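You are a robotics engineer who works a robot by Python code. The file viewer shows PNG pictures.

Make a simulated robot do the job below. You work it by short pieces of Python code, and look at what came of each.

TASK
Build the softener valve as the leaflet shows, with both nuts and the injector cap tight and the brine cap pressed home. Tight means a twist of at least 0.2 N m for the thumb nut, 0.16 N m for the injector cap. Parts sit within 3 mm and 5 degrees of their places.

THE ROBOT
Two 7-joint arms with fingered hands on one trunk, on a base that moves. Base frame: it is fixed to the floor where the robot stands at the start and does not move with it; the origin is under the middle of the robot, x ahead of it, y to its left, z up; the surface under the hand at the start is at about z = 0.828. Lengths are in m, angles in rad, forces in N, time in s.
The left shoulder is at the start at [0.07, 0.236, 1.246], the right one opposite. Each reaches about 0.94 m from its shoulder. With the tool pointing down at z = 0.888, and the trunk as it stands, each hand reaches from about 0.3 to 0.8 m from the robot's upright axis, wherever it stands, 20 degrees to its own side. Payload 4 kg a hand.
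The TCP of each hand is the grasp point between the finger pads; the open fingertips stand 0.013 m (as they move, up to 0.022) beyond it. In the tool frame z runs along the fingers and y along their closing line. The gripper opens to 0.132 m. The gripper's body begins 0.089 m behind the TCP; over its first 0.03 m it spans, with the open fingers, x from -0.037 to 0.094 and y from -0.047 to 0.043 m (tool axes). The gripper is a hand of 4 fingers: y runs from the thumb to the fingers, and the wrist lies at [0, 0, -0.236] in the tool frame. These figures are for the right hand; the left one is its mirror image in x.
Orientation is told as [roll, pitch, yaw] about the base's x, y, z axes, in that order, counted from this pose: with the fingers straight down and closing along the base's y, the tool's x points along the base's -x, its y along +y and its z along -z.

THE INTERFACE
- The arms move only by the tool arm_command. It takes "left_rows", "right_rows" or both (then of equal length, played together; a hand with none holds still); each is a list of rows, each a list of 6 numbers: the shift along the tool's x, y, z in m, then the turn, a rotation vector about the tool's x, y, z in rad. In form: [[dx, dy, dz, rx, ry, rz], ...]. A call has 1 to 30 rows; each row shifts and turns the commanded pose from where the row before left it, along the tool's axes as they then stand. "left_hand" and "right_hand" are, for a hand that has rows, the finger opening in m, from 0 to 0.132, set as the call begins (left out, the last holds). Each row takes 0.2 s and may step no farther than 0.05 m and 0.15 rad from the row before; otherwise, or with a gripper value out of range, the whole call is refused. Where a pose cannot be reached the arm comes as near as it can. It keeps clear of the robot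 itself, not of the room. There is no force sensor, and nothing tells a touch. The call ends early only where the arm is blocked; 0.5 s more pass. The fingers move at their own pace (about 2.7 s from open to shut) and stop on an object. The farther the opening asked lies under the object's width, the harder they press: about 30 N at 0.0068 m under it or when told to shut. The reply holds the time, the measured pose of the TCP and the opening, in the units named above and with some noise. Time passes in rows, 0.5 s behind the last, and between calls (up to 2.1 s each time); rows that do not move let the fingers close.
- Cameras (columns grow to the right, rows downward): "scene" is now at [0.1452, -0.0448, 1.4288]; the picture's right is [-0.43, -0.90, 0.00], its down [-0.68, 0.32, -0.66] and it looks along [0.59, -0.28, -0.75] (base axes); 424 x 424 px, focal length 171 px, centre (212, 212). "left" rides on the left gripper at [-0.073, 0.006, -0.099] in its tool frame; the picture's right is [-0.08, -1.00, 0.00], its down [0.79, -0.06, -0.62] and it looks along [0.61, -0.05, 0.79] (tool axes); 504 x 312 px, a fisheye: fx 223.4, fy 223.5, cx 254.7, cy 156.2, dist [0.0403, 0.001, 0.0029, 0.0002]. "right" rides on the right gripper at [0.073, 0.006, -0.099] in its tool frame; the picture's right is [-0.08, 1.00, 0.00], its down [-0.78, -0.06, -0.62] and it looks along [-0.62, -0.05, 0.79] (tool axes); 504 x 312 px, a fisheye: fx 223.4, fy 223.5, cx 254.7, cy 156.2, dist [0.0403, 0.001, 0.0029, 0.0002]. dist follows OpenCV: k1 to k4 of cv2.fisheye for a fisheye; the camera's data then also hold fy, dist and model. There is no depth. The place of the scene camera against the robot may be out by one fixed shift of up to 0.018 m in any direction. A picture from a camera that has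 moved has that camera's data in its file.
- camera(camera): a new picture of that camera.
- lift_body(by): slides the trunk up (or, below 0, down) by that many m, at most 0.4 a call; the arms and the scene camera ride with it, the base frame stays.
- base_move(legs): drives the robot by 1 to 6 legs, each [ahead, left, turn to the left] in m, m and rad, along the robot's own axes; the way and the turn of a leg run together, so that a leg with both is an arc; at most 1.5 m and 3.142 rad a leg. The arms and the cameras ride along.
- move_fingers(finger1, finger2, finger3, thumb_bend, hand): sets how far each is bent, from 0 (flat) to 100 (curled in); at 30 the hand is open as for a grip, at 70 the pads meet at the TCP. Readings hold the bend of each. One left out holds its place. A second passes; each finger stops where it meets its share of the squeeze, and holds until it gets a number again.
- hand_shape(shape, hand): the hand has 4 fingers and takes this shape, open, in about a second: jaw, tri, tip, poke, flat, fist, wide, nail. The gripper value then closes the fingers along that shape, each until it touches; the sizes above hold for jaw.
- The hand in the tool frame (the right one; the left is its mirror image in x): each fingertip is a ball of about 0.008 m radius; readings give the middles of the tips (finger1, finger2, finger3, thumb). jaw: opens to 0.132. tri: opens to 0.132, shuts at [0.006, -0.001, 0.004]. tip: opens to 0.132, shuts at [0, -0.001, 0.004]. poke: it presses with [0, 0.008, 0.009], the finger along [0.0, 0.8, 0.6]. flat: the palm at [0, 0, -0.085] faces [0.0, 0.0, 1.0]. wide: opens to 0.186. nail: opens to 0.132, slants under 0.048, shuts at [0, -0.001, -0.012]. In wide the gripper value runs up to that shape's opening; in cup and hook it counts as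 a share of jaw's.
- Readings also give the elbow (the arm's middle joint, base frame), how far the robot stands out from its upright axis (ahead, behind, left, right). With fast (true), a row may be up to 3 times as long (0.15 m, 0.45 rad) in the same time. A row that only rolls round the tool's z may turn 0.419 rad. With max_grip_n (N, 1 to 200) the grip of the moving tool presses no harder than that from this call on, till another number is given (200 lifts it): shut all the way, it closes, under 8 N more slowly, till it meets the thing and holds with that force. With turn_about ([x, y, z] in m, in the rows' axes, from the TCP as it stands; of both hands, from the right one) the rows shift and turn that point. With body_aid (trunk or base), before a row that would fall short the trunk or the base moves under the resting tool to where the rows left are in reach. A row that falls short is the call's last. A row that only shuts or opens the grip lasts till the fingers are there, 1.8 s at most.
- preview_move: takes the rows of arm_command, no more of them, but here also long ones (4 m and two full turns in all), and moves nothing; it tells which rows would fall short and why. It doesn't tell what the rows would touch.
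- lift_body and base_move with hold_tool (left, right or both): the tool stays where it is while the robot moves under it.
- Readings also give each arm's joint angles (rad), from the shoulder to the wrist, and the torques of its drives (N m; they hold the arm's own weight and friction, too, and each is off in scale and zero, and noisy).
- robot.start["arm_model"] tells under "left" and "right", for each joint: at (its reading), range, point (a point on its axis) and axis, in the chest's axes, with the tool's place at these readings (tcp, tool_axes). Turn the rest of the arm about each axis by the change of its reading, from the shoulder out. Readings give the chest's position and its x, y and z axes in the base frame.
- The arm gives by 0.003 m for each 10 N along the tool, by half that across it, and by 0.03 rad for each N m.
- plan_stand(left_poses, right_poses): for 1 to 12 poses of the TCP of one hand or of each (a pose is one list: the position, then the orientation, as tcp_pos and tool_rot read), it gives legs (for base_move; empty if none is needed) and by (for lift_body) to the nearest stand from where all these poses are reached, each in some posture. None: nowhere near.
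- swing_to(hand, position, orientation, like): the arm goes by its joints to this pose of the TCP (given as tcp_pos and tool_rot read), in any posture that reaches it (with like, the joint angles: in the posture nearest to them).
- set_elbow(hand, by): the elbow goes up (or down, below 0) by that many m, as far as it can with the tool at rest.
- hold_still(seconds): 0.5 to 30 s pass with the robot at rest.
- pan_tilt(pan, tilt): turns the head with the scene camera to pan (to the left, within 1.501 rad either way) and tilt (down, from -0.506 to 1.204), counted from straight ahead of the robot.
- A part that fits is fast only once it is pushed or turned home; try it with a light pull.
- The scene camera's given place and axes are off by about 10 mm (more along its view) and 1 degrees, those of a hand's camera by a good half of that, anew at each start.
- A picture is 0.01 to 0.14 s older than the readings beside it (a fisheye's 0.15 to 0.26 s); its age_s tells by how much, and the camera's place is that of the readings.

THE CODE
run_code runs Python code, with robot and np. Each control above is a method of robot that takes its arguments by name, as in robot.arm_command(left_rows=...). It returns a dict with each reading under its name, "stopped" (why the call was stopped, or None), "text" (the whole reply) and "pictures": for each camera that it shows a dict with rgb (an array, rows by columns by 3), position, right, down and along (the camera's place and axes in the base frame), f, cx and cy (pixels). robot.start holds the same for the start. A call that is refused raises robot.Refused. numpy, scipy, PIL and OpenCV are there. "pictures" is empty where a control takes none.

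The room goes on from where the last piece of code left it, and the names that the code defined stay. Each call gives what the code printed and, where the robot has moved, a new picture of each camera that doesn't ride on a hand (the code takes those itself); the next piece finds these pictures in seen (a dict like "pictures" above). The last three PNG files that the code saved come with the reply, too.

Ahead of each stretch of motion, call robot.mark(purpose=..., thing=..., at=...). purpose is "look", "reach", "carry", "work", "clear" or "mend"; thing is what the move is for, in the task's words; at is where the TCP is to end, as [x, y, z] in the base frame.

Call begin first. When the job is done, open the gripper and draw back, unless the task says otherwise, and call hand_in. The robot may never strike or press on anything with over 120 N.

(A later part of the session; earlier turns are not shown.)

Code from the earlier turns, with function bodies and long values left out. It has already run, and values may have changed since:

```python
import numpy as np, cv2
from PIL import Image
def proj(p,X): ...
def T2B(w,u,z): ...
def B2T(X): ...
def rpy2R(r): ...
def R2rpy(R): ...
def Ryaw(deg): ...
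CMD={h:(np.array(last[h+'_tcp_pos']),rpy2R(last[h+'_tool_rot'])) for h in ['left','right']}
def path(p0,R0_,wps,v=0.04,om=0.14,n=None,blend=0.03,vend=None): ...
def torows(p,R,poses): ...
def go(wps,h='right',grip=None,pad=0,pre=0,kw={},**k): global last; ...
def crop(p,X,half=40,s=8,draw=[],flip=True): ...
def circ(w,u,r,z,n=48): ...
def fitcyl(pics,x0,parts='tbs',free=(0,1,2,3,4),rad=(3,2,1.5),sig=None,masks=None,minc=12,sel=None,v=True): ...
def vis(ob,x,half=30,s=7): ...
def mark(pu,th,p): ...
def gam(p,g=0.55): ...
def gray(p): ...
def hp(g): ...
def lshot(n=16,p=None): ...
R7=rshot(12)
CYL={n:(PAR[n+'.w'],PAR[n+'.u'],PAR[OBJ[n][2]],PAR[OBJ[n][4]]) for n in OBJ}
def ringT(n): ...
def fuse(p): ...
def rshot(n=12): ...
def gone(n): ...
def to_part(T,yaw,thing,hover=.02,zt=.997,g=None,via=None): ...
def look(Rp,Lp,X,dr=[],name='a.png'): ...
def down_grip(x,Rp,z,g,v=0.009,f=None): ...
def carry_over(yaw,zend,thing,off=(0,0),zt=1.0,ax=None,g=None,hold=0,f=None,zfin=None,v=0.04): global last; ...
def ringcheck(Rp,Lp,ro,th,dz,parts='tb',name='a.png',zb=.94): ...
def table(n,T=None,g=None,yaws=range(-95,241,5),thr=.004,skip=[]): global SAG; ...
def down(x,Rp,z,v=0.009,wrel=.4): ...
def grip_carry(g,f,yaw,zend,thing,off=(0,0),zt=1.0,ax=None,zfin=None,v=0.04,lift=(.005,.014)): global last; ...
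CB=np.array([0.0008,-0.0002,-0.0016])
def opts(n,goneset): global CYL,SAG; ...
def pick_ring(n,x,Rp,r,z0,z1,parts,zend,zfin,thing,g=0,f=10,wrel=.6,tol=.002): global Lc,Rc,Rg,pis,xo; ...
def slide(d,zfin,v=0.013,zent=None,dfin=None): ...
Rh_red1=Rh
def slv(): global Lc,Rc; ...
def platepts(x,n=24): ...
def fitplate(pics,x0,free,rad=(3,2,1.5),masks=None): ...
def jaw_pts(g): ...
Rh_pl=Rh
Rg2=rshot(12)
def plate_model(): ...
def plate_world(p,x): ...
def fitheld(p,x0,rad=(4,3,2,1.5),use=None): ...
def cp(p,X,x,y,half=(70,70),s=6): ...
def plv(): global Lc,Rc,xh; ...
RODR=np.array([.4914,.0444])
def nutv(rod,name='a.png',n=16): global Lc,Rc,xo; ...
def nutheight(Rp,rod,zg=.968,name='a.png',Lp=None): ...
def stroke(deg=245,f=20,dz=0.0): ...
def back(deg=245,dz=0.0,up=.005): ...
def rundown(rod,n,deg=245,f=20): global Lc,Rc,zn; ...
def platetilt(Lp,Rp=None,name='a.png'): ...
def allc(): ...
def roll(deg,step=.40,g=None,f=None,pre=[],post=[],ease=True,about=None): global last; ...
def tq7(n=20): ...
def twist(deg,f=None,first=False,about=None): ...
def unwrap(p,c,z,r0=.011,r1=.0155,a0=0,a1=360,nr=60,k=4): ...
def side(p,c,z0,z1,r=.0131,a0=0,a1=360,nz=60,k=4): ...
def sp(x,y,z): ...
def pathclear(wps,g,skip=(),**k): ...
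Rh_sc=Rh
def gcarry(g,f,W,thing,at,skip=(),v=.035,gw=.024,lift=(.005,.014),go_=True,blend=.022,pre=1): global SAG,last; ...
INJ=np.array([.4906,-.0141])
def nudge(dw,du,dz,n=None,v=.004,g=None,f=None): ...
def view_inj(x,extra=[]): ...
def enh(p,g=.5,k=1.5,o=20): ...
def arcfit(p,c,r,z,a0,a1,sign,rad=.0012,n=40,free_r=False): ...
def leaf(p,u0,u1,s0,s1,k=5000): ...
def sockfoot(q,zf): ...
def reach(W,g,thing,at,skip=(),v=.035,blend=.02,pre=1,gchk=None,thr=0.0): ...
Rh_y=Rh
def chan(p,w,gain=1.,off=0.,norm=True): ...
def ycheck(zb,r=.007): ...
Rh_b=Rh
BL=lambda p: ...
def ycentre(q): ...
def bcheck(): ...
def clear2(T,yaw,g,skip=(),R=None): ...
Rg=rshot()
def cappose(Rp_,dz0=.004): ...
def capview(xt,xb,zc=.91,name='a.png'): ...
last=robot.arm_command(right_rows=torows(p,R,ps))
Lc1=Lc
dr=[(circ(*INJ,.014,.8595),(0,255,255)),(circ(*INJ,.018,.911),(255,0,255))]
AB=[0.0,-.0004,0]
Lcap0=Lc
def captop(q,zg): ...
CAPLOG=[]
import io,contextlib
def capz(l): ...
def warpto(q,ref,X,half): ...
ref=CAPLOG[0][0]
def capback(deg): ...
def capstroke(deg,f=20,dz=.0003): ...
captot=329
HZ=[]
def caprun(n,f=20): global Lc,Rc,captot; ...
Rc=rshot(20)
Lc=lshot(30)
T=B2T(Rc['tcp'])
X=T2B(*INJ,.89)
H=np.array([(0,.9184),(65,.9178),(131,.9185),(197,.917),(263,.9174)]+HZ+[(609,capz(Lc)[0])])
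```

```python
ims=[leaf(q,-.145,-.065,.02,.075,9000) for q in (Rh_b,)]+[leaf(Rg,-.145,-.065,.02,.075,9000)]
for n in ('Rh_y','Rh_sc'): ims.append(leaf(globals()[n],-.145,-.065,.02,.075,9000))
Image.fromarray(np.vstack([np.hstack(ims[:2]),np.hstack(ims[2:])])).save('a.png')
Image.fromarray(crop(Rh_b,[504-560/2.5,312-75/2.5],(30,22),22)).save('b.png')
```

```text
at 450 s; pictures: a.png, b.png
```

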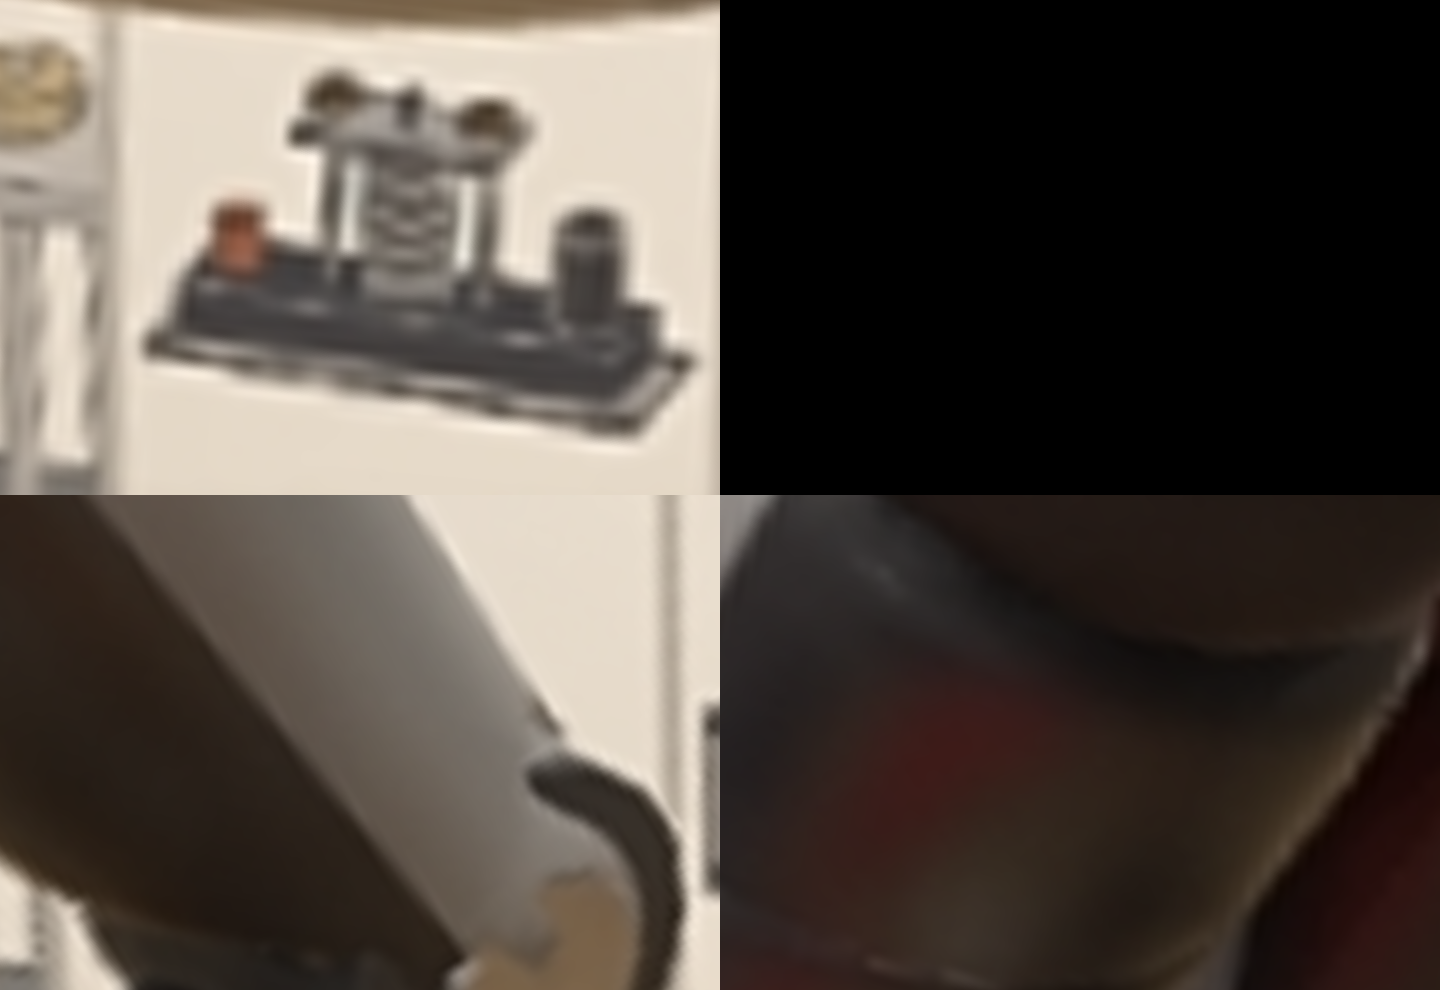

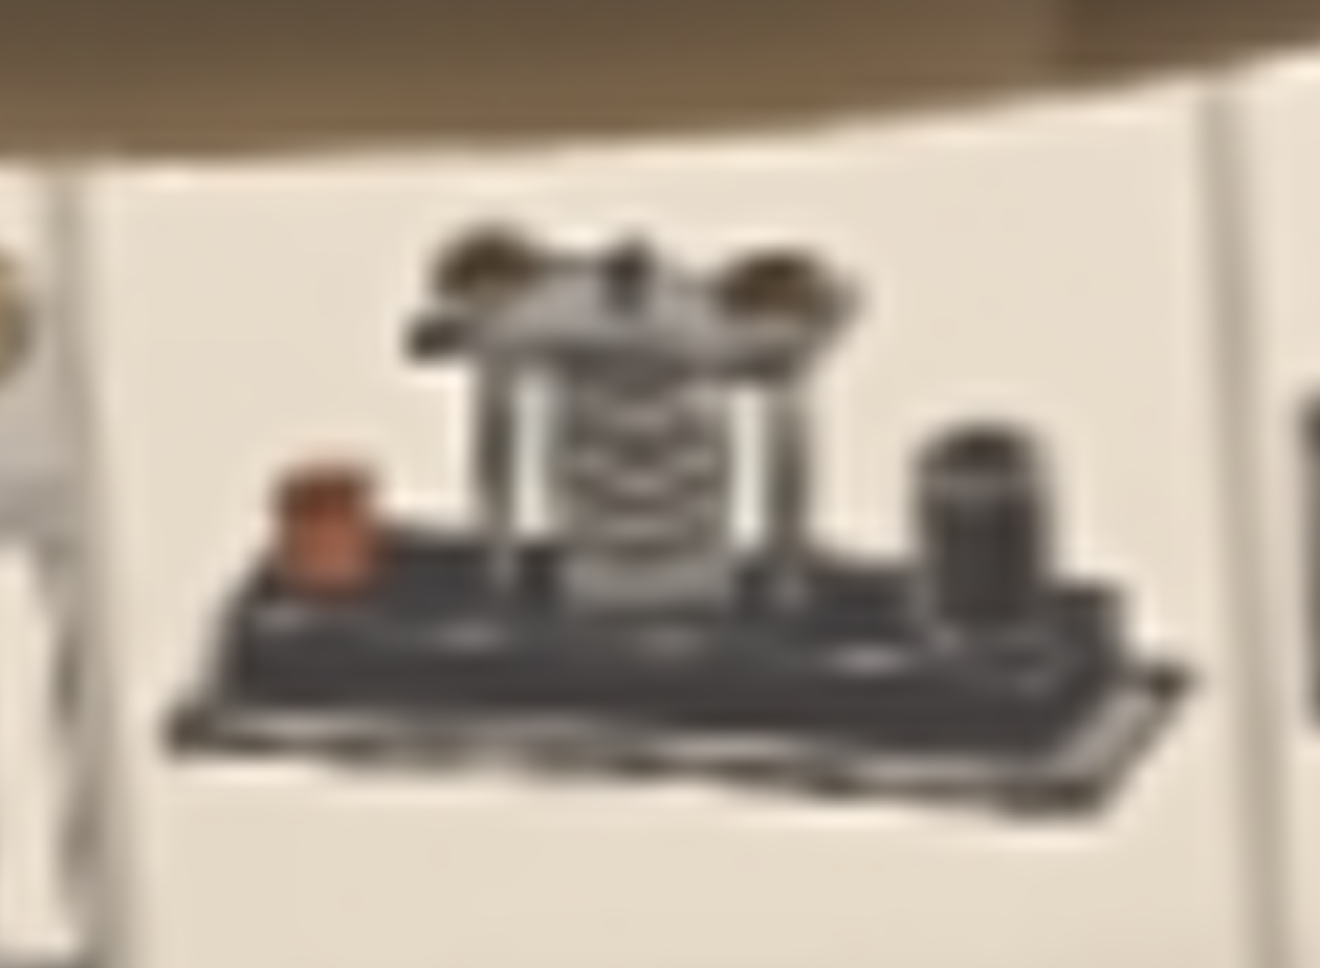

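```python
refL=CAPLOG[0][1]
def polymask(p,pts,grow=0):
    m=np.zeros((312,504),np.uint8);cv2.fillConvexPoly(m,cv2.convexHull(proj(p,np.array([T2B(*x) for x in pts])).round().astype(np.int32)),255)
    return cv2.dilate(m,np.ones((2*grow+1,)*2,np.uint8)) if grow else m
mloc=polymask(refL,[(w,u,z) for w in(.462,.525) for u in(-.042,.06) for z in(.83,.862)],4)|polymask(refL,[(w,u,z) for w in(.466,.518) for u in(.03,.10) for z in(.86,.945)],1)
mloc&=~polymask(refL,[(INJ[0]+a,INJ[1]+b,z) for a in(-.019,.019) for b in(-.019,.019) for z in(.858,.925)],1)
def relalign(l):
    W=np.eye(2,3,dtype=np.float32);cc,W=cv2.findTransformECC(hp(gray(refL)),hp(gray(l)),W,cv2.MOTION_TRANSLATION,(3,100,1e-6),mloc,1)
    q={k:v for k,v in l.items() if k!='_f'};q['rgb']=cv2.warpAffine(l['rgb'].astype(np.float32),W,(504,312),flags=cv2.INTER_CUBIC|cv2.WARP_INVERSE_MAP);return q,W[:,2],cc
angs=[65,131,197,263]+[h[0] for h in HZ]
for a,(q,l) in zip(angs,CAPLOG):
    l2,w,cc=relalign(l);z,lo,hi,I=capz(l2);D=np.gradient(I);k=100+D[100:230].argmax();print(a,w.round(2),round(cc,3),round(z,4),round(.9+k*1e-4,4))
Image.fromarray(np.hstack([crop(enh(relalign(CAPLOG[i][1])[0] | {'rgb':relalign(CAPLOG[i][1])[0]['rgb'].clip(0,255).astype(np.uint8)},.45,2.2,35),T2B(*INJ,.887),(16,28),15,dr) for i in (0,3,7)])).save('a.png')
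```

```text
65 [-0. -0.] 1.0 0.9178 0.9174
131 [0.14 0.02] 0.97 0.9185 0.9173
197 [0.05 0.05] 0.982 0.9169 0.9166
263 [0.27 0.12] 0.956 0.9172 0.9165
329 [0.12 0.03] 0.973 0.9168 0.9163
399 [0.14 0.07] 0.956 0.9172 0.916
469 [0.13 0.06] 0.969 0.916 0.9153
539 [0.12 0.08] 0.967 0.9166 0.9152
at 450 s; pictures: a.png
```

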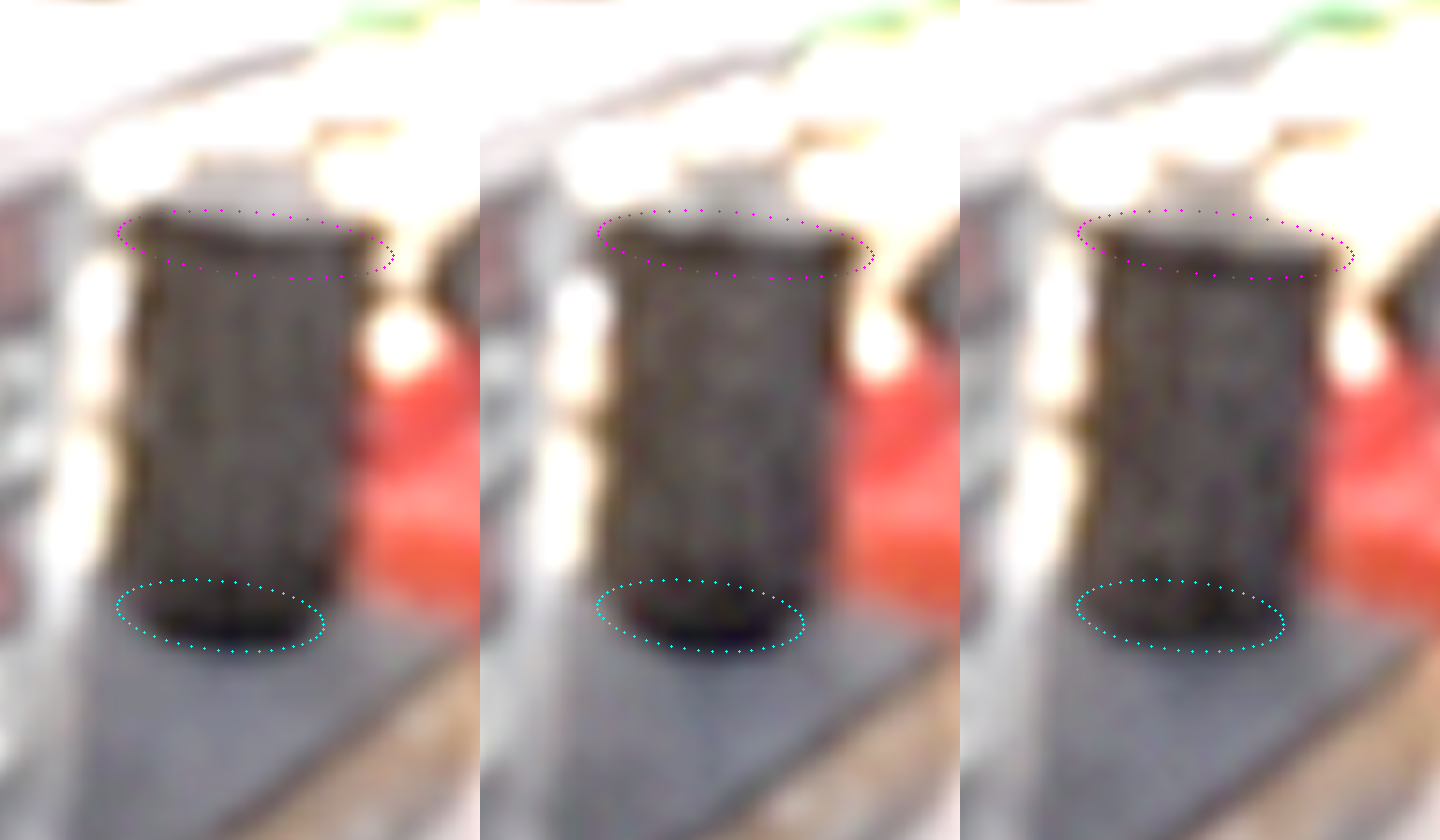

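```python
def capz2(l):
    l2,w,cc=relalign(l);z,lo,hi,I=capz(l2);D=np.gradient(I);return .9+(80+D[80:230].argmax())*1e-4
def caprun(n,f=20,deg=70):
    global captot,Rc,Lc
    for i in range(n):
        y=np.degrees(R2rpy(CMD['right'][1])[2])
        with contextlib.redirect_stdout(io.StringIO()):
            capback(106-y);l=lshot(24);q=rshot(4);g0=last['right_grip_width']
            z=capz2(l);HZ.append((captot,z));CAPLOG.append((q,l))
            tq,off=capstroke(deg,f,dz=0)
        captot+=deg
        print('t',last['t'],'z before',round(z,4),'open',g0,'tot',captot,'tq',tq,'off',round(off*1e3,1),'grip',last['right_grip_width'],'T',B2T(np.array(last['right_tcp_pos'])).round(4),last['right_joint torques'][4:6],last['stopped'])
        if tq>.26 or off>.0052 or last['stopped']:return True
caprun(7)
Image.fromarray(np.hstack([crop(enh(q,.5,1.3,15),T2B(*INJ,.89),(40,55),3.6) for q,l in CAPLOG[-5:]])).save('a.png')
Image.fromarray(np.hstack([crop(enh(l,.55,1.5,20),T2B(*INJ,.887),(15,28),10,dr) for q,l in CAPLOG[-5:]])).save('b.png')
```

```text
t 455.8 z before 0.9147 open 0.0414 tot 679 tq 0.19 off 2.6 grip 0.0305 T [ 0.4887 -0.0153  0.9059] [-0.44, -0.59] None
t 460.8 z before 0.9144 open 0.0416 tot 749 tq 0.09 off 0.8 grip 0.0308 T [ 0.4903 -0.0143  0.9044] [-1.0, -0.27] None
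t 465.9 z before 0.9138 open 0.0413 tot 819 tq 0.2 off 3.0 grip 0.0311 T [ 0.4881 -0.014   0.9052] [0.14, -0.57] None
t 471.1 z before 0.9138 open 0.0416 tot 889 tq 0.05 off 2.6 grip 0.0302 T [ 0.4886 -0.0149  0.9052] [-0.51, -0.48] None
t 476.3 z before 0.9133 open 0.0414 tot 959 tq 0.13 off 3.4 grip 0.0302 T [ 0.4878 -0.0148  0.9073] [-0.52, -0.39] None
t 481.4 z before 0.9129 open 0.0404 tot 1029 tq 0.1 off 3.0 grip 0.0304 T [ 0.4882 -0.0147  0.9055] [-0.19, -0.58] None
t 486.7 z before 0.912 open 0.0412 tot 1099 tq 0.34 off 4.6 grip 0.0306 T [ 0.4874 -0.017   0.9042] [0.76, -1.25] None
at 487 s; pictures: scene, a.png, b.png
```

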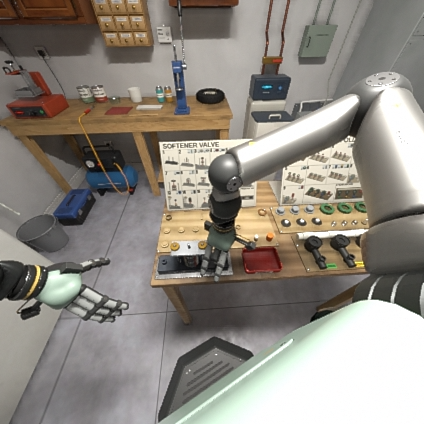

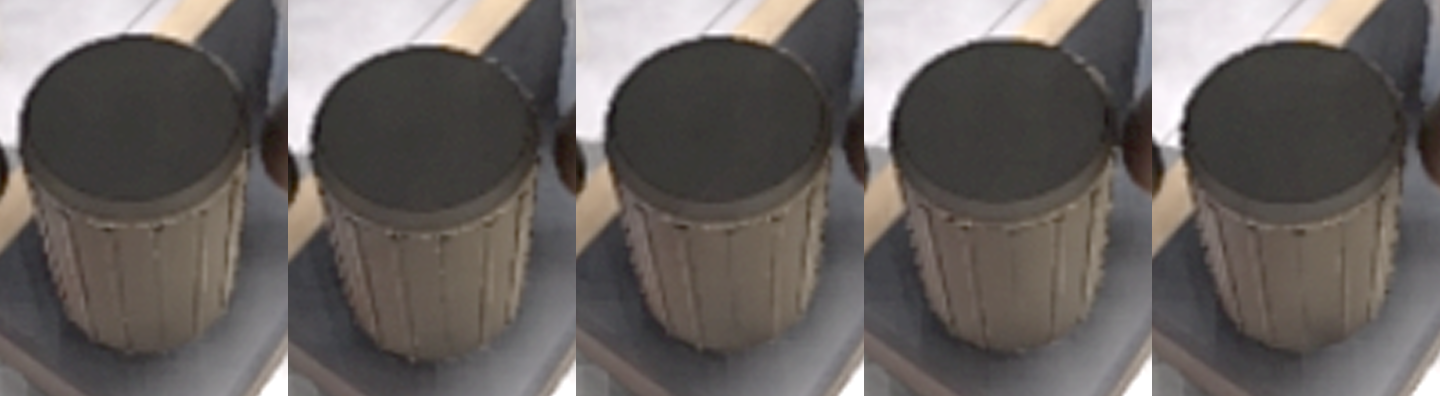

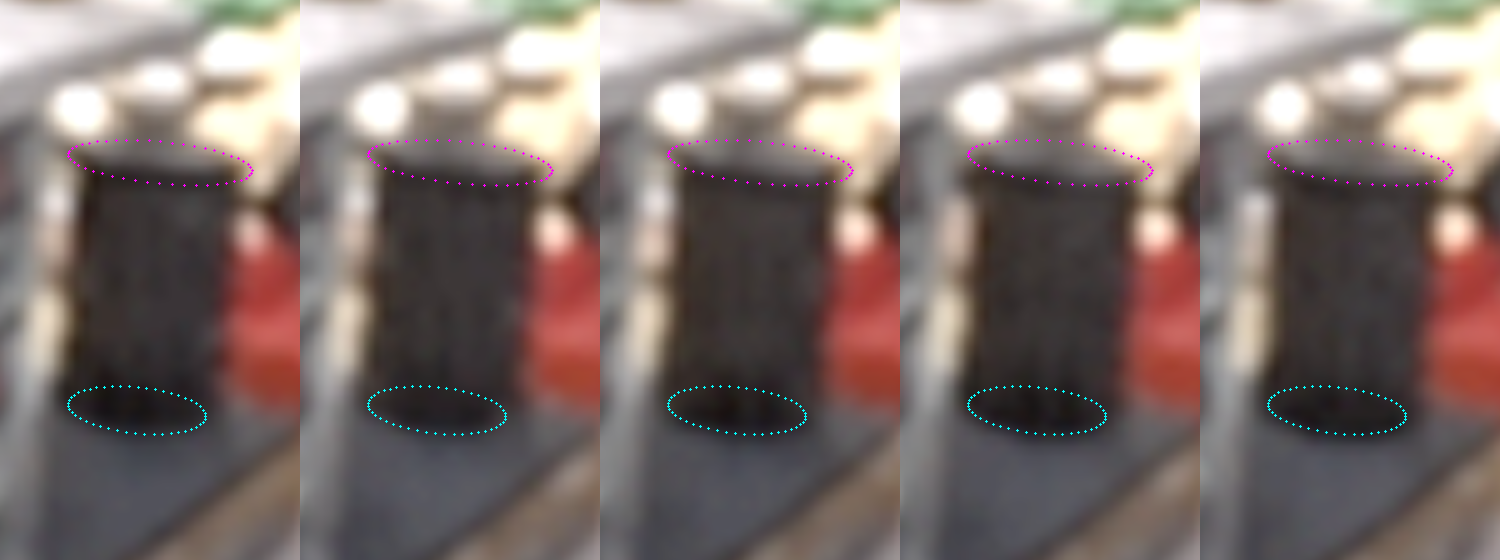

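```python
p,R=CMD['right'];d=R.T@T2B(-.0003,0,0)
roll(-44,step=.38,g=.041,pre=[[d[0],d[1],-.0002,0,0,0],[0,0,-.0002,0,0,0]],about=AB)
q1=rshot(12);l=lshot(24);print(capz2(l))
tq=twist(20,28,True,about=AB)
q2=rshot(12)
if tq<.40:
    tq=twist(14,28,about=AB);q2=rshot(12)
ims=[]
for q in (q1,q2):
    T=B2T(q['tcp']);xo,ob=fitcyl([gam(q,.5)],[*INJ,.018,.8595,.9098],'tb',free=(0,1),minc=4,rad=(4,3,2,1.5))
    ims.append(side(q,xo[:2],.86,.912,r=.018,a0=200,a1=340,nz=300,k=8))
Image.fromarray((255*(np.vstack(ims)/255*2.5).clip(0,1)**.7).astype(np.uint8)).save('a.png')
```

```text
t 489.1 right T [ 0.4907 -0.0161  0.9064] rpy [ 0.1  0.2 80.2] cmd-meas mm [ 0.1  1.6 -2.1] grip 0.0404 stop None
yaw cmd 80.0 tq [15.66, -2.58, 6.53, -0.34, -0.08, 0.08, 0.08] q7 0.087
fused [ 0.4905 -0.0163  0.9066] cmd-read [ 0.1  1.6 -2.1] cmd-cam [ 0.5  2.  -2.5]
left align 0.937 [ 1.69 -0.96]
0.9119
t 491.0 right T [ 0.4896 -0.0198  0.9044] rpy [ 0.5  0.3 60.3] cmd-meas mm [ 1.2  5.4 -0.1] grip 0.0293 stop None
yaw cmd 60.0 tq [17.55, -2.85, 9.79, -2.32, 2.01, -0.88, 0.54] q7 0.422
   tips [0.0001, 0.0209, 0.0046] [-0.0003, -0.0237, 0.003]
fused [ 0.4886 -0.0199  0.9048] cmd-read [ 1.2  5.4 -0.1] cmd-cam [ 3.1  5.5 -0.8]
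[ 0.4911 -0.0143  0.018   0.8595  0.9098] med res 0.49 n 40
[ 0.4908 -0.0152  0.018   0.8595  0.9098] med res 0.27 n 39
at 491 s; pictures: scene, a.png
```

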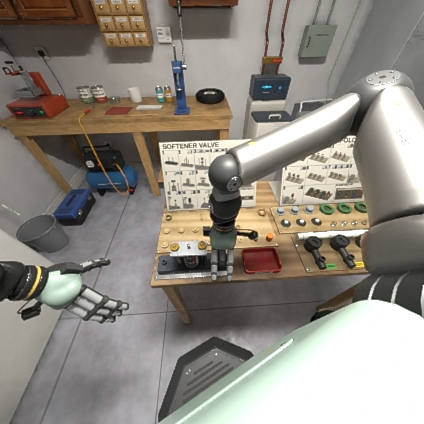

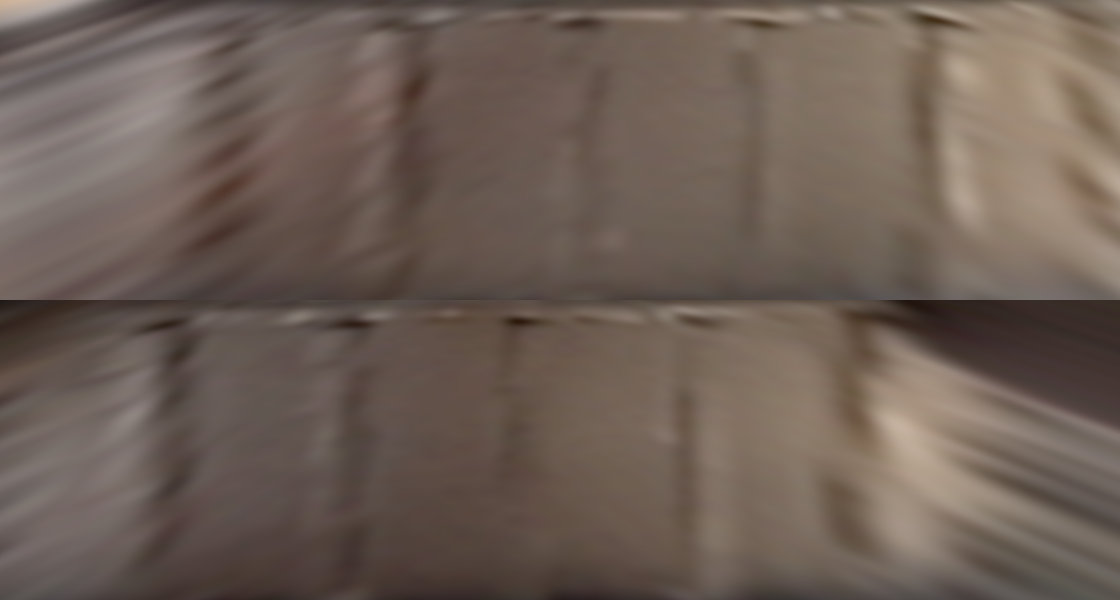

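```python
for n in ('inj2','inj3','inj4'):CYL.pop(n,None)
CYL['injcap']=(*INJ,.018,.912);CYL['nutR']=(*RODR,.0132,.964)
BR=np.array([.4943,.1807])
def cands(X,dmax=.25):
    o=[]
    for n,q in list(globals().items()):
        if isinstance(q,dict) and 'rgb' in q and n[0]=='R' and q['rgb'].shape[1]==504:
            uv=proj(q,X);d=np.linalg.norm(X-q['position'])
            if 15<uv[0]<489 and 10<uv[1]<302 and (X-q['position'])@q['along']>0 and d<dmax: o.append((round(d,3),n))
    return sorted(o)
def sheet(X,size,names,name,dr=[],g=.6):
    ims=[]
    for n in names:
        q=globals()[n];d=np.linalg.norm(X-q['position']);h=223*size/d;im=cv2.resize(crop(gam(q,g),X,h,180/h,dr),(360,360));cv2.putText(im,n,(5,20),0,.7,(0,255,255),2);ims.append(im)
    while len(ims)%4:ims.append(ims[0]*0)
    Image.fromarray(np.vstack([np.hstack(ims[i:i+4]) for i in range(0,len(ims),4)])).save(name)
X=T2B(*BR,.868);c=cands(X,.2);print(c);sheet(X,.02,[n for d,n in c][:12],'a.png',[(circ(*BR,.0085,.87,16),(255,0,255))],.5)
X=T2B(.5775,-.1686,.845);c=cands(X,.23);print(c);sheet(X,.022,[n for d,n in c][:12],'b.png',g=.8)
Image.fromarray(np.hstack([leaf(Rh_y,-.07,.07,0.01,.11,5000),leaf(R7,-.07,.07,0.01,.11,5000)])).save('c.png')
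```

```text
[(np.float64(0.189), 'Rh_red1')]
[(np.float64(0.144), 'Rh_sc'), (np.float64(0.159), 'Rh_b'), (np.float64(0.188), 'Rg2'), (np.float64(0.207), 'Rh_pl'), (np.float64(0.209), 'Rg3'), (np.float64(0.209), 'Rg4'), (np.float64(0.226), 'Rc')]
at 491 s; pictures: a.png, b.png, c.png
```

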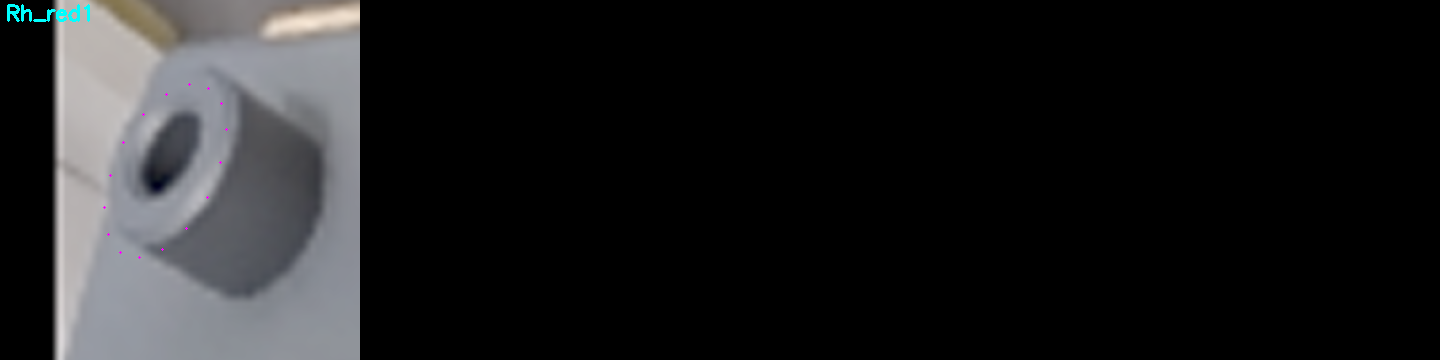

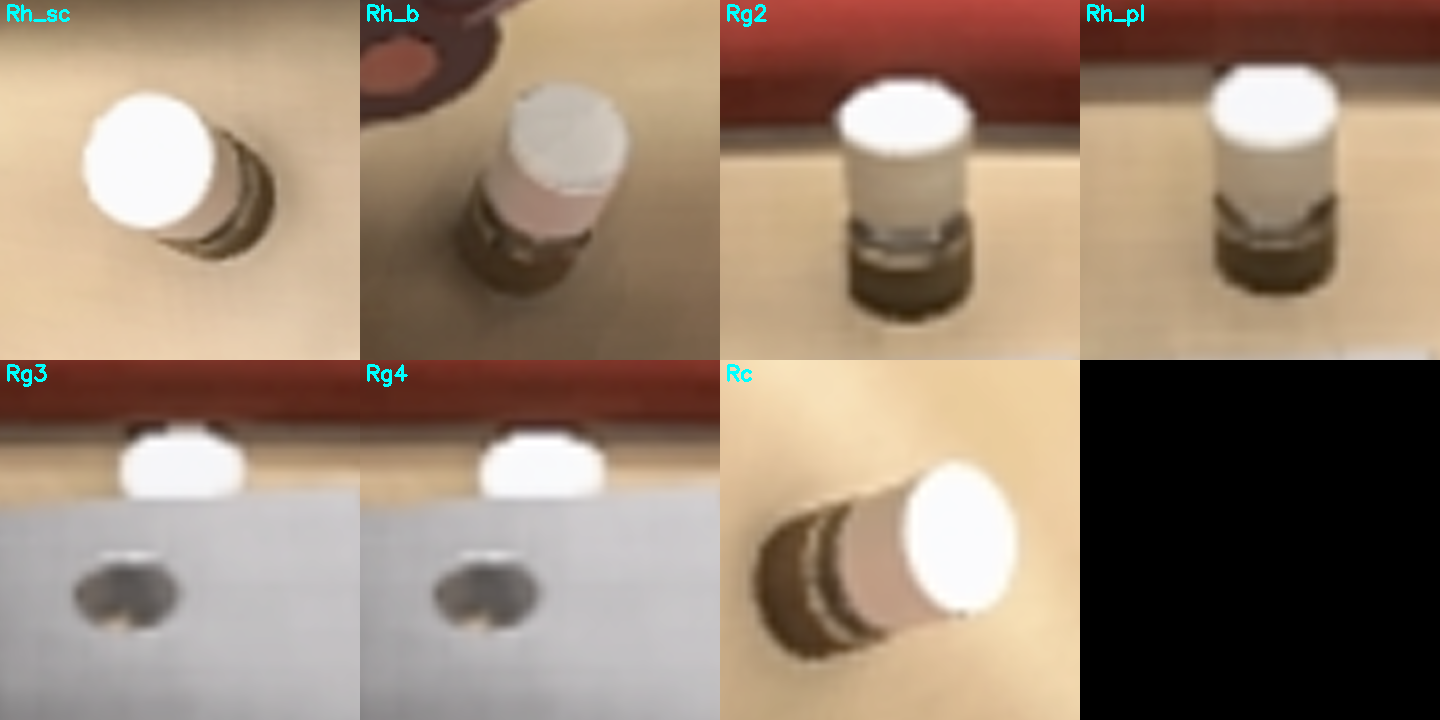

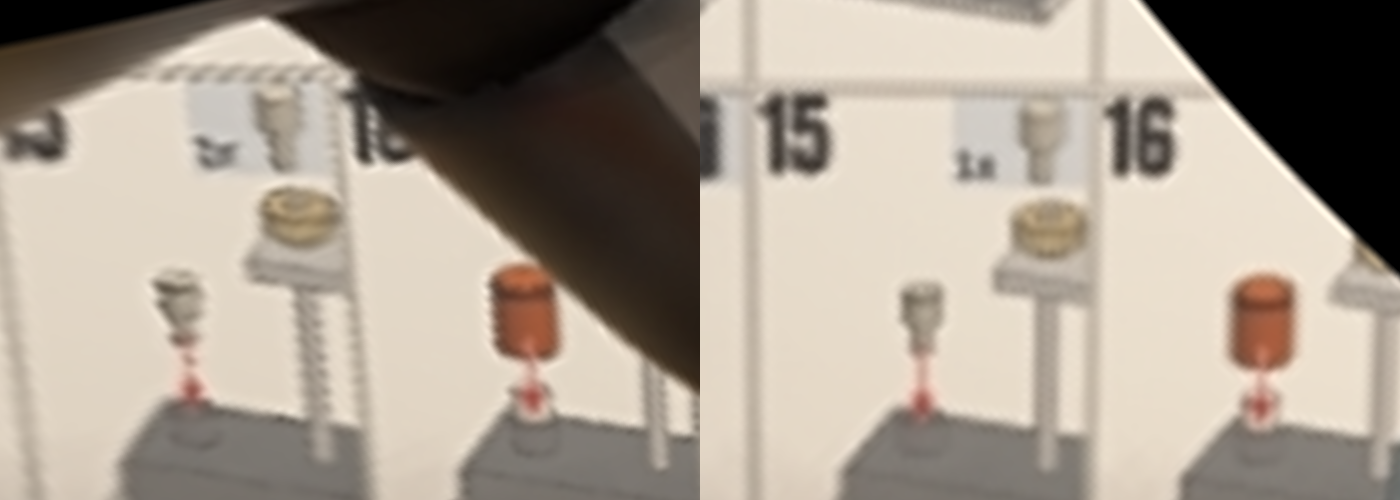

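```python
xv,ob=fitcyl([Rh_sc,Rh_b,Rg2,Rh_pl,Rc],[.5775,-.1686,.0076,.843,.855],'T',free=(0,1,2,4),minc=8,rad=(4,3,2,1.5))
xv2,ob2=fitcyl([Rh_sc,Rh_b,Rc],[*xv[:3],.843,xv[4]],'b',free=(3,),minc=8,rad=(3,2,1.5))
Lb=lshot(40)
xbr,ob3=fitcyl([gam(Rh_red1,.5),gam(Lb,.5)],[*BR,.009,.860,.8715],'Tbs',free=(0,1,2,4),minc=5,rad=(3,2,1.5))
Image.fromarray(np.vstack([vis(ob,xv,16,9),np.hstack([vis(ob3,xbr,24,15)])])).save('a.png')
CYL['brine']=(*xbr[:2],.009,.872);CYL['valve']=(*xv[:2],.0076,xv[4])
table('valve',[*xv[:2],.853],.025,range(-75,261,5),thr=.003)
print('boss',' '.join('%d:%.0f%s'%(y,c*1e3,k) for y in range(210,276,5) for c,k in [clear2([*BR,.883],y,.026,['brine','body'])]))
print('boss cap',' '.join('%d:%.0f%s'%(y,c*1e3,k) for y in range(210,276,5) for c,k in [clear2([*BR,.884],y,.034,['brine','body'])]))
Rl=rpy2R(last['left_tool_rot']);pl=np.array(last['left_tcp_pos'])
print('left tips',[B2T(pl+Rl@np.array(t)).round(3) for t in last['left_fingertips']],B2T(pl).round(3),'left cam',B2T(Lb['position']).round(3))
print(last['right_joint angles'])
```

```text
[ 0.5779 -0.1682  0.0074  0.843   0.8543] med res 0.35 n 147
[ 0.5779 -0.1682  0.0074  0.8439  0.8543] med res 0.51 n 43
left align 0.916 [ 2.09 -1.18]
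[0.4958 0.1817 0.0093 0.86   0.8709] med res 0.44 n 120
valve -75:10 tray/8 yellow | -70:12 tray/12 yellow | -65:13 tray/7 yellow | -60:14 orange/5 yellow | -55:12 orange/5 yellow | -50:10 orange/5 yellow | -45:8 orange/6 yellow | -40:7 orange/7 orange | -35:6 orange/6 orange | -30:5 orange/5 orange | -25:5 orange/5 orange | -20:5 orange/5 orange | -15:5 orange/3 tray | -10:6 orange/-4 tray | -5:7 orange/-10 tray | 0:6 tray/-13 tray | 135:3 tray/-15 tray | 140:3 orange/-12 tray | 175:4 orange/4 orange | 180:6 orange/6 orange | 185:8 orange/8 orange | 190:11 orange/11 orange | 195:14 orange/14 orange | 200:14 tray/12 screen | 205:12 tray/12 screen | 210:11 tray/11 tray | 215:9 tray/9 tray | 220:8 tray/8 tray | 225:7 tray/7 tray | 230:6 tray/6 tray | 235:6 tray/6 tray | 240:5 tray/5 tray | 245:5 tray/5 tray | 250:5 tray/5 tray | 255:5 tray/5 tray | 260:6 tray/6 tray
boss 210:-10top 215:-7top 220:-4top 225:-1top 230:2top 235:5top 240:6nutL 245:7nutL 250:6nutL 255:6nutL 260:6nutL 265:5nutL 270:5nutL 275:5nutL
boss cap 210:-9top 215:-6top 220:-3top 225:-0top 230:2top 235:6top 240:7nutL 245:8nutL 250:7nutL 255:7nutL 260:7nutL 265:6nutL 270:6nutL 275:6nutL
left tips [array([0.315, 0.268, 0.947]), array([0.324, 0.25 , 0.959]), array([0.333, 0.232, 0.97 ]), array([0.456, 0.32 , 0.959])] [0.389 0.286 0.963] left cam [0.333 0.384 1.011]
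[1.908, 0.764, -2.072, 2.302, -1.218, 0.016, 0.422]
at 491 s; pictures: a.png
```

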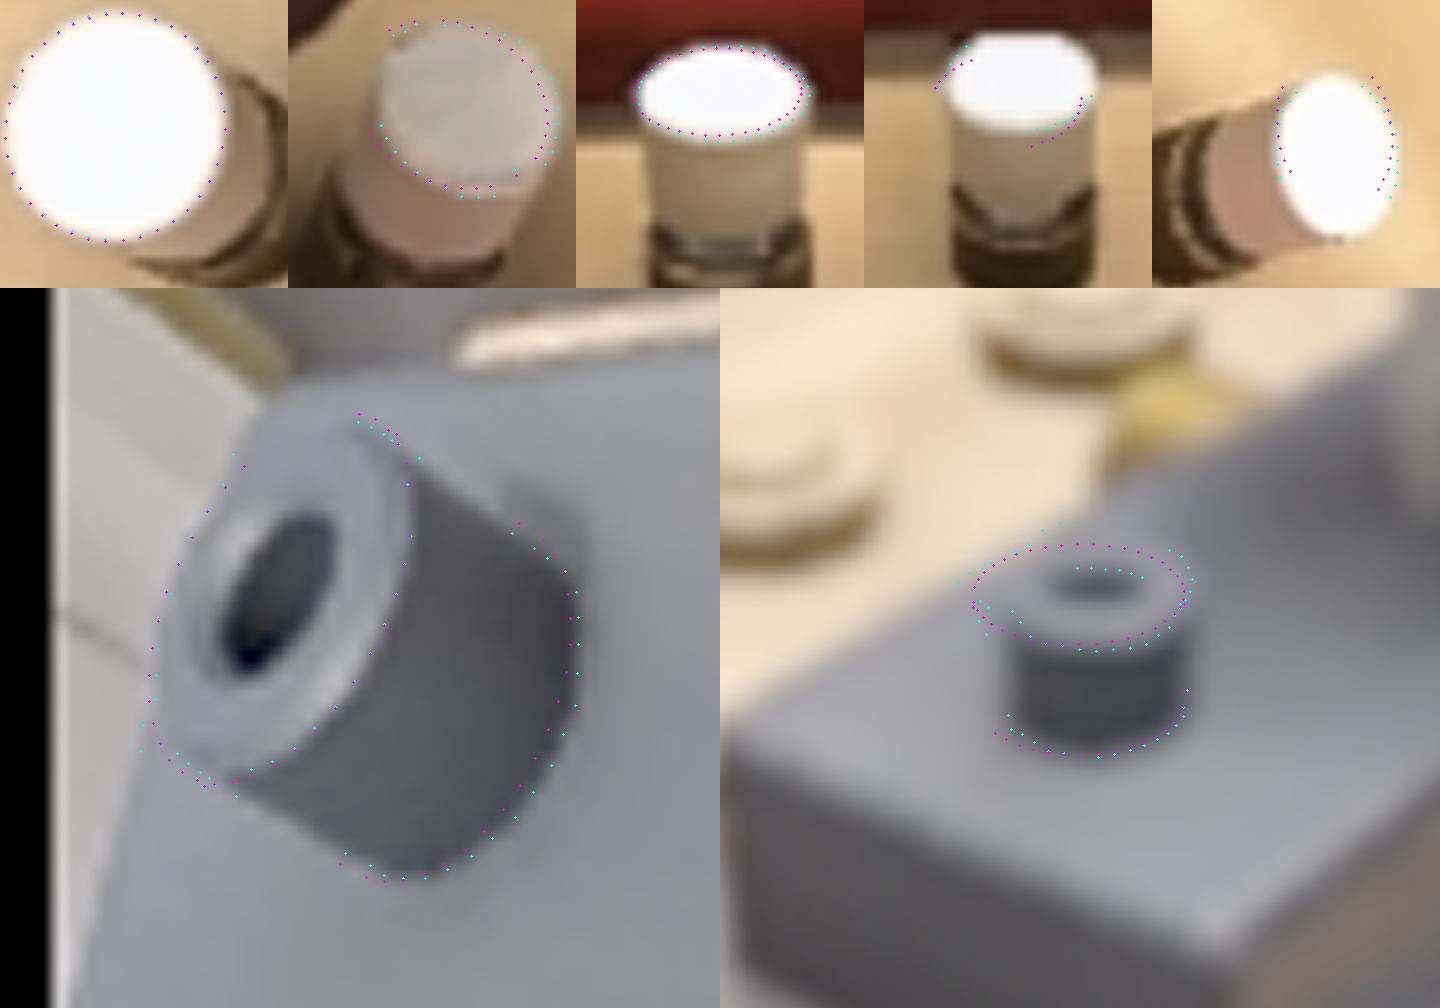

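```python
gone('screen');CYL['screen']=(.613,-.226,.011,.83)
T=B2T(CMD['right'][0])-CB;Tv=(.5779,-.1682)
W=[((*T[:2],.945),66),((.54,-.10,.945),135),((*Tv,.915),196),((*Tv,.877),200)]
wps=[(T2B(*(np.array(T_)+CB)),Ryaw(y)) for T_,y in W]
print(robot.preview_move(right_rows=torows(*CMD['right'],path(*CMD['right'],wps,v=.035,blend=.02,om=.145)))['text'][:200])
mark('clear','injector cap',CMD['right'][0]+[0,0,.04])
reach(W,.041,'brine valve',(*Tv,.853),skip=['inj','top','nutR'],pre=1,thr=-.001)
Rh=rshot(16);Rh_v=Rh;print(last['right_joint angles'])
xv,ob=fitcyl([Rh],[*Tv,.0075,.8435,.8543],'Tb',free=(0,1),minc=6,rad=(5,3,2,1.5))
Image.fromarray(vis(ob,xv,32,12)).save('a.png')
Image.fromarray(cv2.resize(gam(Rh,.8)['rgb'][::-1,::-1],None,fx=2.5,fy=2.5,interpolation=cv2.INTER_CUBIC)).save('b.png')
```

```text
every row is in reach
right fingertips at the last pose, as now bent (base frame): [[0.524, -0.441, 0.874], [0.481, -0.391, 0.871], [0.481, -0.46, 0.876], [0.465, -0.349, 0.873]]
20 rows 3(injcap) 19 22 25 32 39 44 50 55 61 66 66 64 60 56 53 49 42 23 17
t 497.1 right T [ 0.5764 -0.1694  0.8752] rpy [   0.     0.  -160.1] cmd-meas mm [ 2.3  1.  -0.2] grip 0.0403 stop None
fused [ 0.5769 -0.1697  0.8754] cmd-read [ 2.3  1.  -0.2] cmd-cam [ 1.4  1.6 -0.5]
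[1.974, 1.197, -2.264, 2.094, -1.225, -0.033, -2.646]
[ 0.5769 -0.1677  0.0075  0.8435  0.8543] med res 0.2 n 58
at 497 s; pictures: scene, a.png, b.png
```

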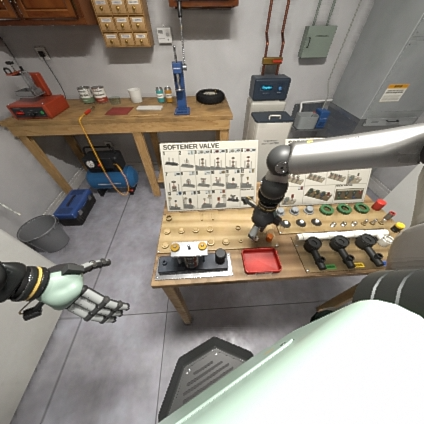

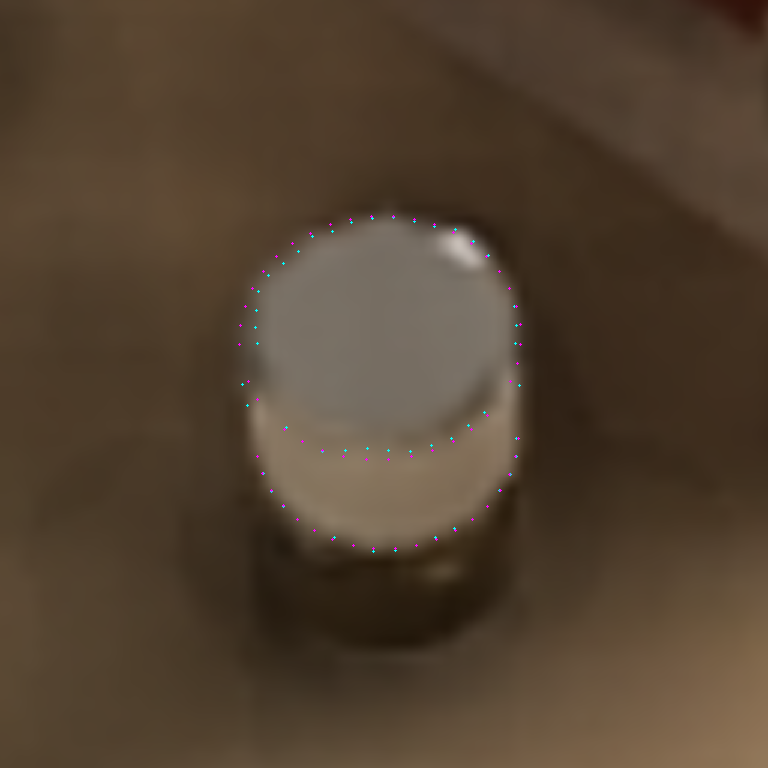

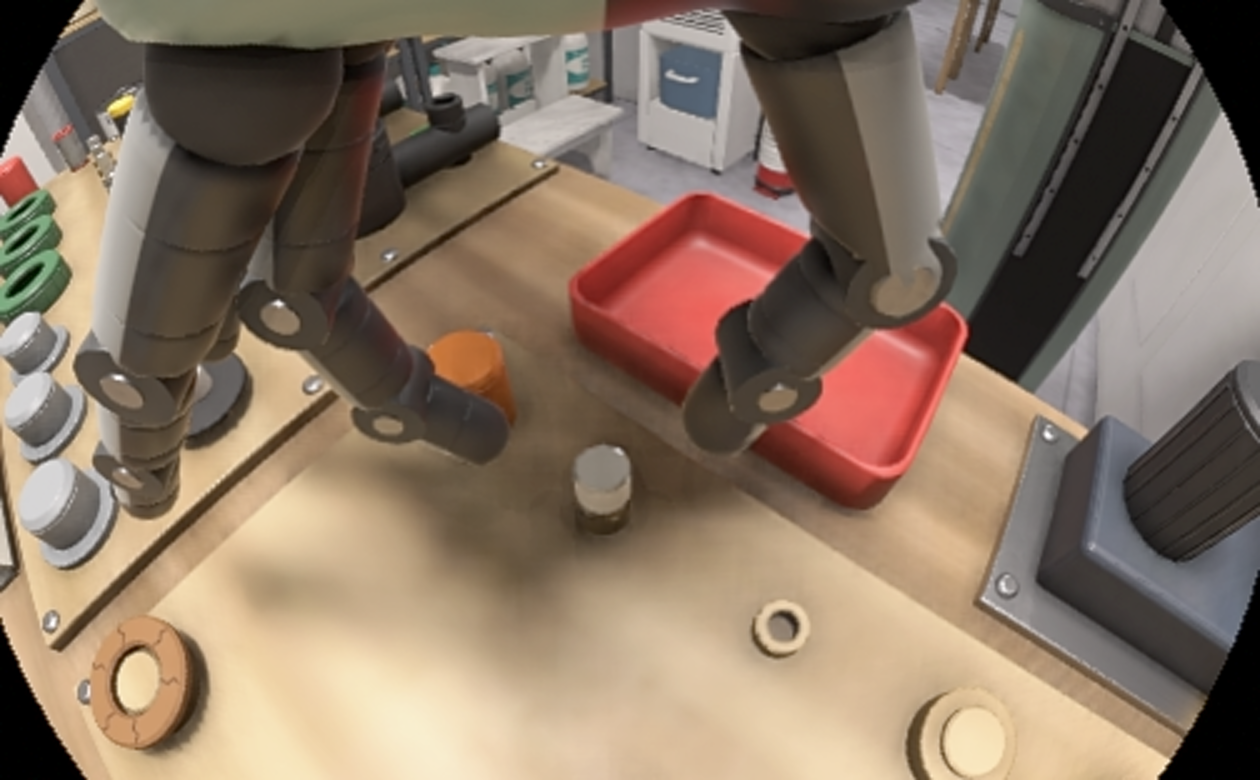

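```python
p,R=CMD['right'];rel=B2T(p-Rh['tcp']);t=T2B(*(np.r_[.577,-.1677,.8538]+.5*CB+.5*rel))
go([(np.r_[t[:2],(p[2]+t[2])/2],R),(t,R)],v=.009,blend=.004,grip=.026)
Rg=rshot()
T=B2T(Rg['tcp']);x,ob=fitcyl([Rg],[.577,-.1677,.0075,.8435,.8543],'tb',free=(0,1),minc=5,rad=(4,3,2,1.5))
print('part-tcp tool',(Rg['R'].T@T2B(*(x[:2]-T[:2]),0)*1e3).round(1))
Image.fromarray(vis(ob,x,50,8)).save('a.png')
BR=np.array([.4948,.181]);CYL['sleeve']=(.665,-.063,.024,.83)
Wv=[((*T[:2],.905),200),((.615,0.0,.92),207),((.60,.195,.915),240),((BR[0],.19,.912),246),((*BR,.897),246)]
gcarry(0.0,10,Wv,'brine valve',(*BR,.882),skip=['valve'],go_=False,gw=.017)
p,R=CMD['right'];ps=path(p,R,[(T2B(*(np.array(T_)+CB)),Ryaw(y)) for T_,y in Wv],v=.035,om=.145,blend=.022)
SAG=True;print([round(clear2(B2T(q-T2B(*CB)),0,.017,['valve'],R=r)[0]*1e3) for q,r in ps]);SAG=False
```

```text
t 498.6 right T [ 0.5764 -0.1678  0.8548] rpy [   0.     0.  -160.1] cmd-meas mm [ 1.9  0.7 -2.2] grip 0.0258 stop None
fused [ 0.5774 -0.1683  0.8548] cmd-read [ 1.9  0.7 -2.2] cmd-cam [-0.   1.7 -2.2]
[ 0.577  -0.1694  0.0075  0.8435  0.8543] med res 0.07 n 42
part-tcp tool [-1.   0.5  0. ]
19 rows 18 21 26 45 52 58 60 50 49 44 39 34 32 44 47 36 27 21 13
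every row is in reach
right fingertips at the last pose, as now bent (base frame): [[0.626, -0.035, 0.906], [0.545, -0.025, 0.892], [0.606, -0.077, 0.905], [0.505, -0.007, 0.894]]
[21, 40, 49, 58, 59, 51, 49, 45, 40, 35, 32, 42, 47, 37, 27, 22, 13]
at 499 s; pictures: scene, a.png
```

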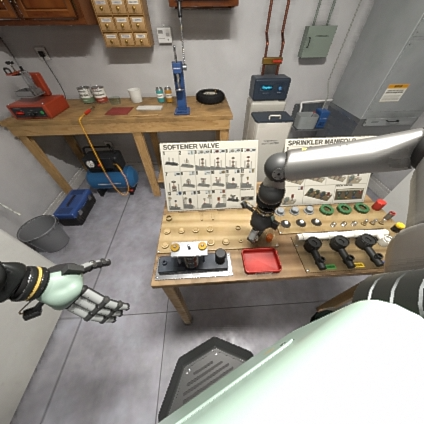

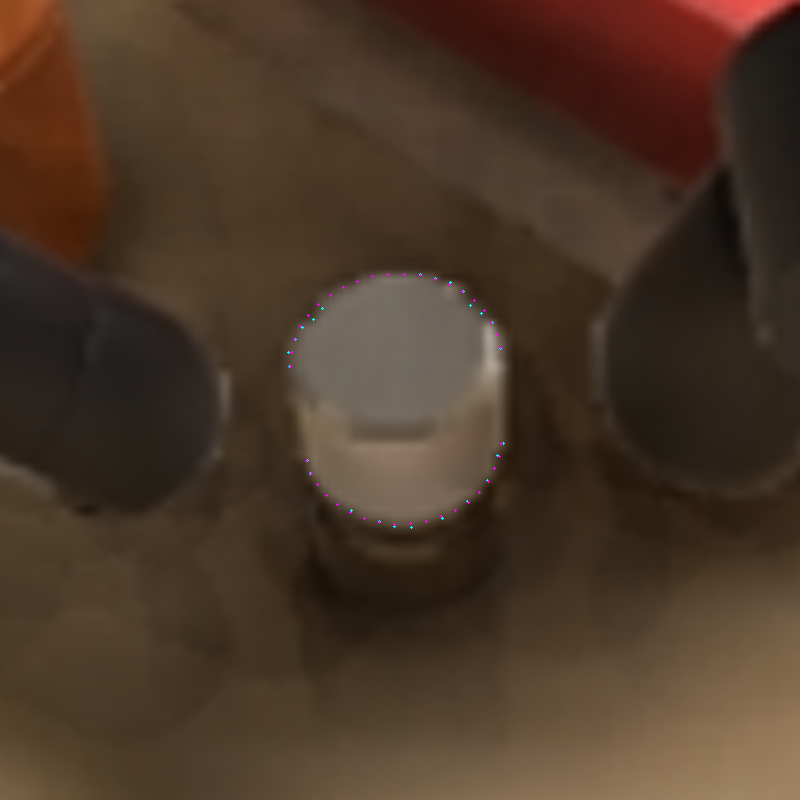

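```python
Wv[-1]=((BR[0]-.0003,BR[1]+.0005,.8975),246)
gcarry(0.0,10,Wv,'brine valve',(*BR,.882),skip=['valve'],gw=.017)
gone('valve')
Rc=rshot(30);Lc=lshot(30);T=B2T(Rc['tcp']);print(last['right_fingertips'],last['right_joint angles'])
dr=[(circ(*BR,.009,.871),(0,255,255)),(circ(*BR,.0043,.871,20),(0,255,255)),(circ(*T[:2],.0075,T[2]+.001),(255,0,255)),(circ(*T[:2],.0075,T[2]-.010),(255,0,255)),(circ(*T[:2],.0038,T[2]-.0228,20),(255,0,255))]
X=T2B(*BR,.882)
Image.fromarray(np.hstack([crop(enh(Rc,.55,1.3,15),X,(28,36),13,dr),crop(enh(Lc,.7,1.2,10),X,(20,26),18,dr)])).save('a.png')
```

```text
19 rows 18 21 26 45 52 58 60 50 49 44 39 34 32 44 47 36 27 22 13
t 505.1 right T [0.4942 0.1818 0.8964] rpy [-1.000e-01 -1.000e-01 -1.142e+02] cmd-meas mm [ 1.1 -0.5 -0.9] grip 0.0121 stop None
fused [0.4946 0.1814 0.8965] cmd-read [ 1.1 -0.5 -0.9] cmd-cam [ 0.4  0.2 -1.1]
left align 0.79 [ 1.8  -0.75]
[[0.0224, 0.078, 0.0049], [-0.0004, 0.0128, 0.0044], [-0.0228, 0.0772, 0.0046], [-0.0001, -0.0155, 0.0035]] [1.798, 0.199, -1.969, 1.799, -1.176, 0.14, -2.705]
at 505 s; pictures: scene, a.png
```

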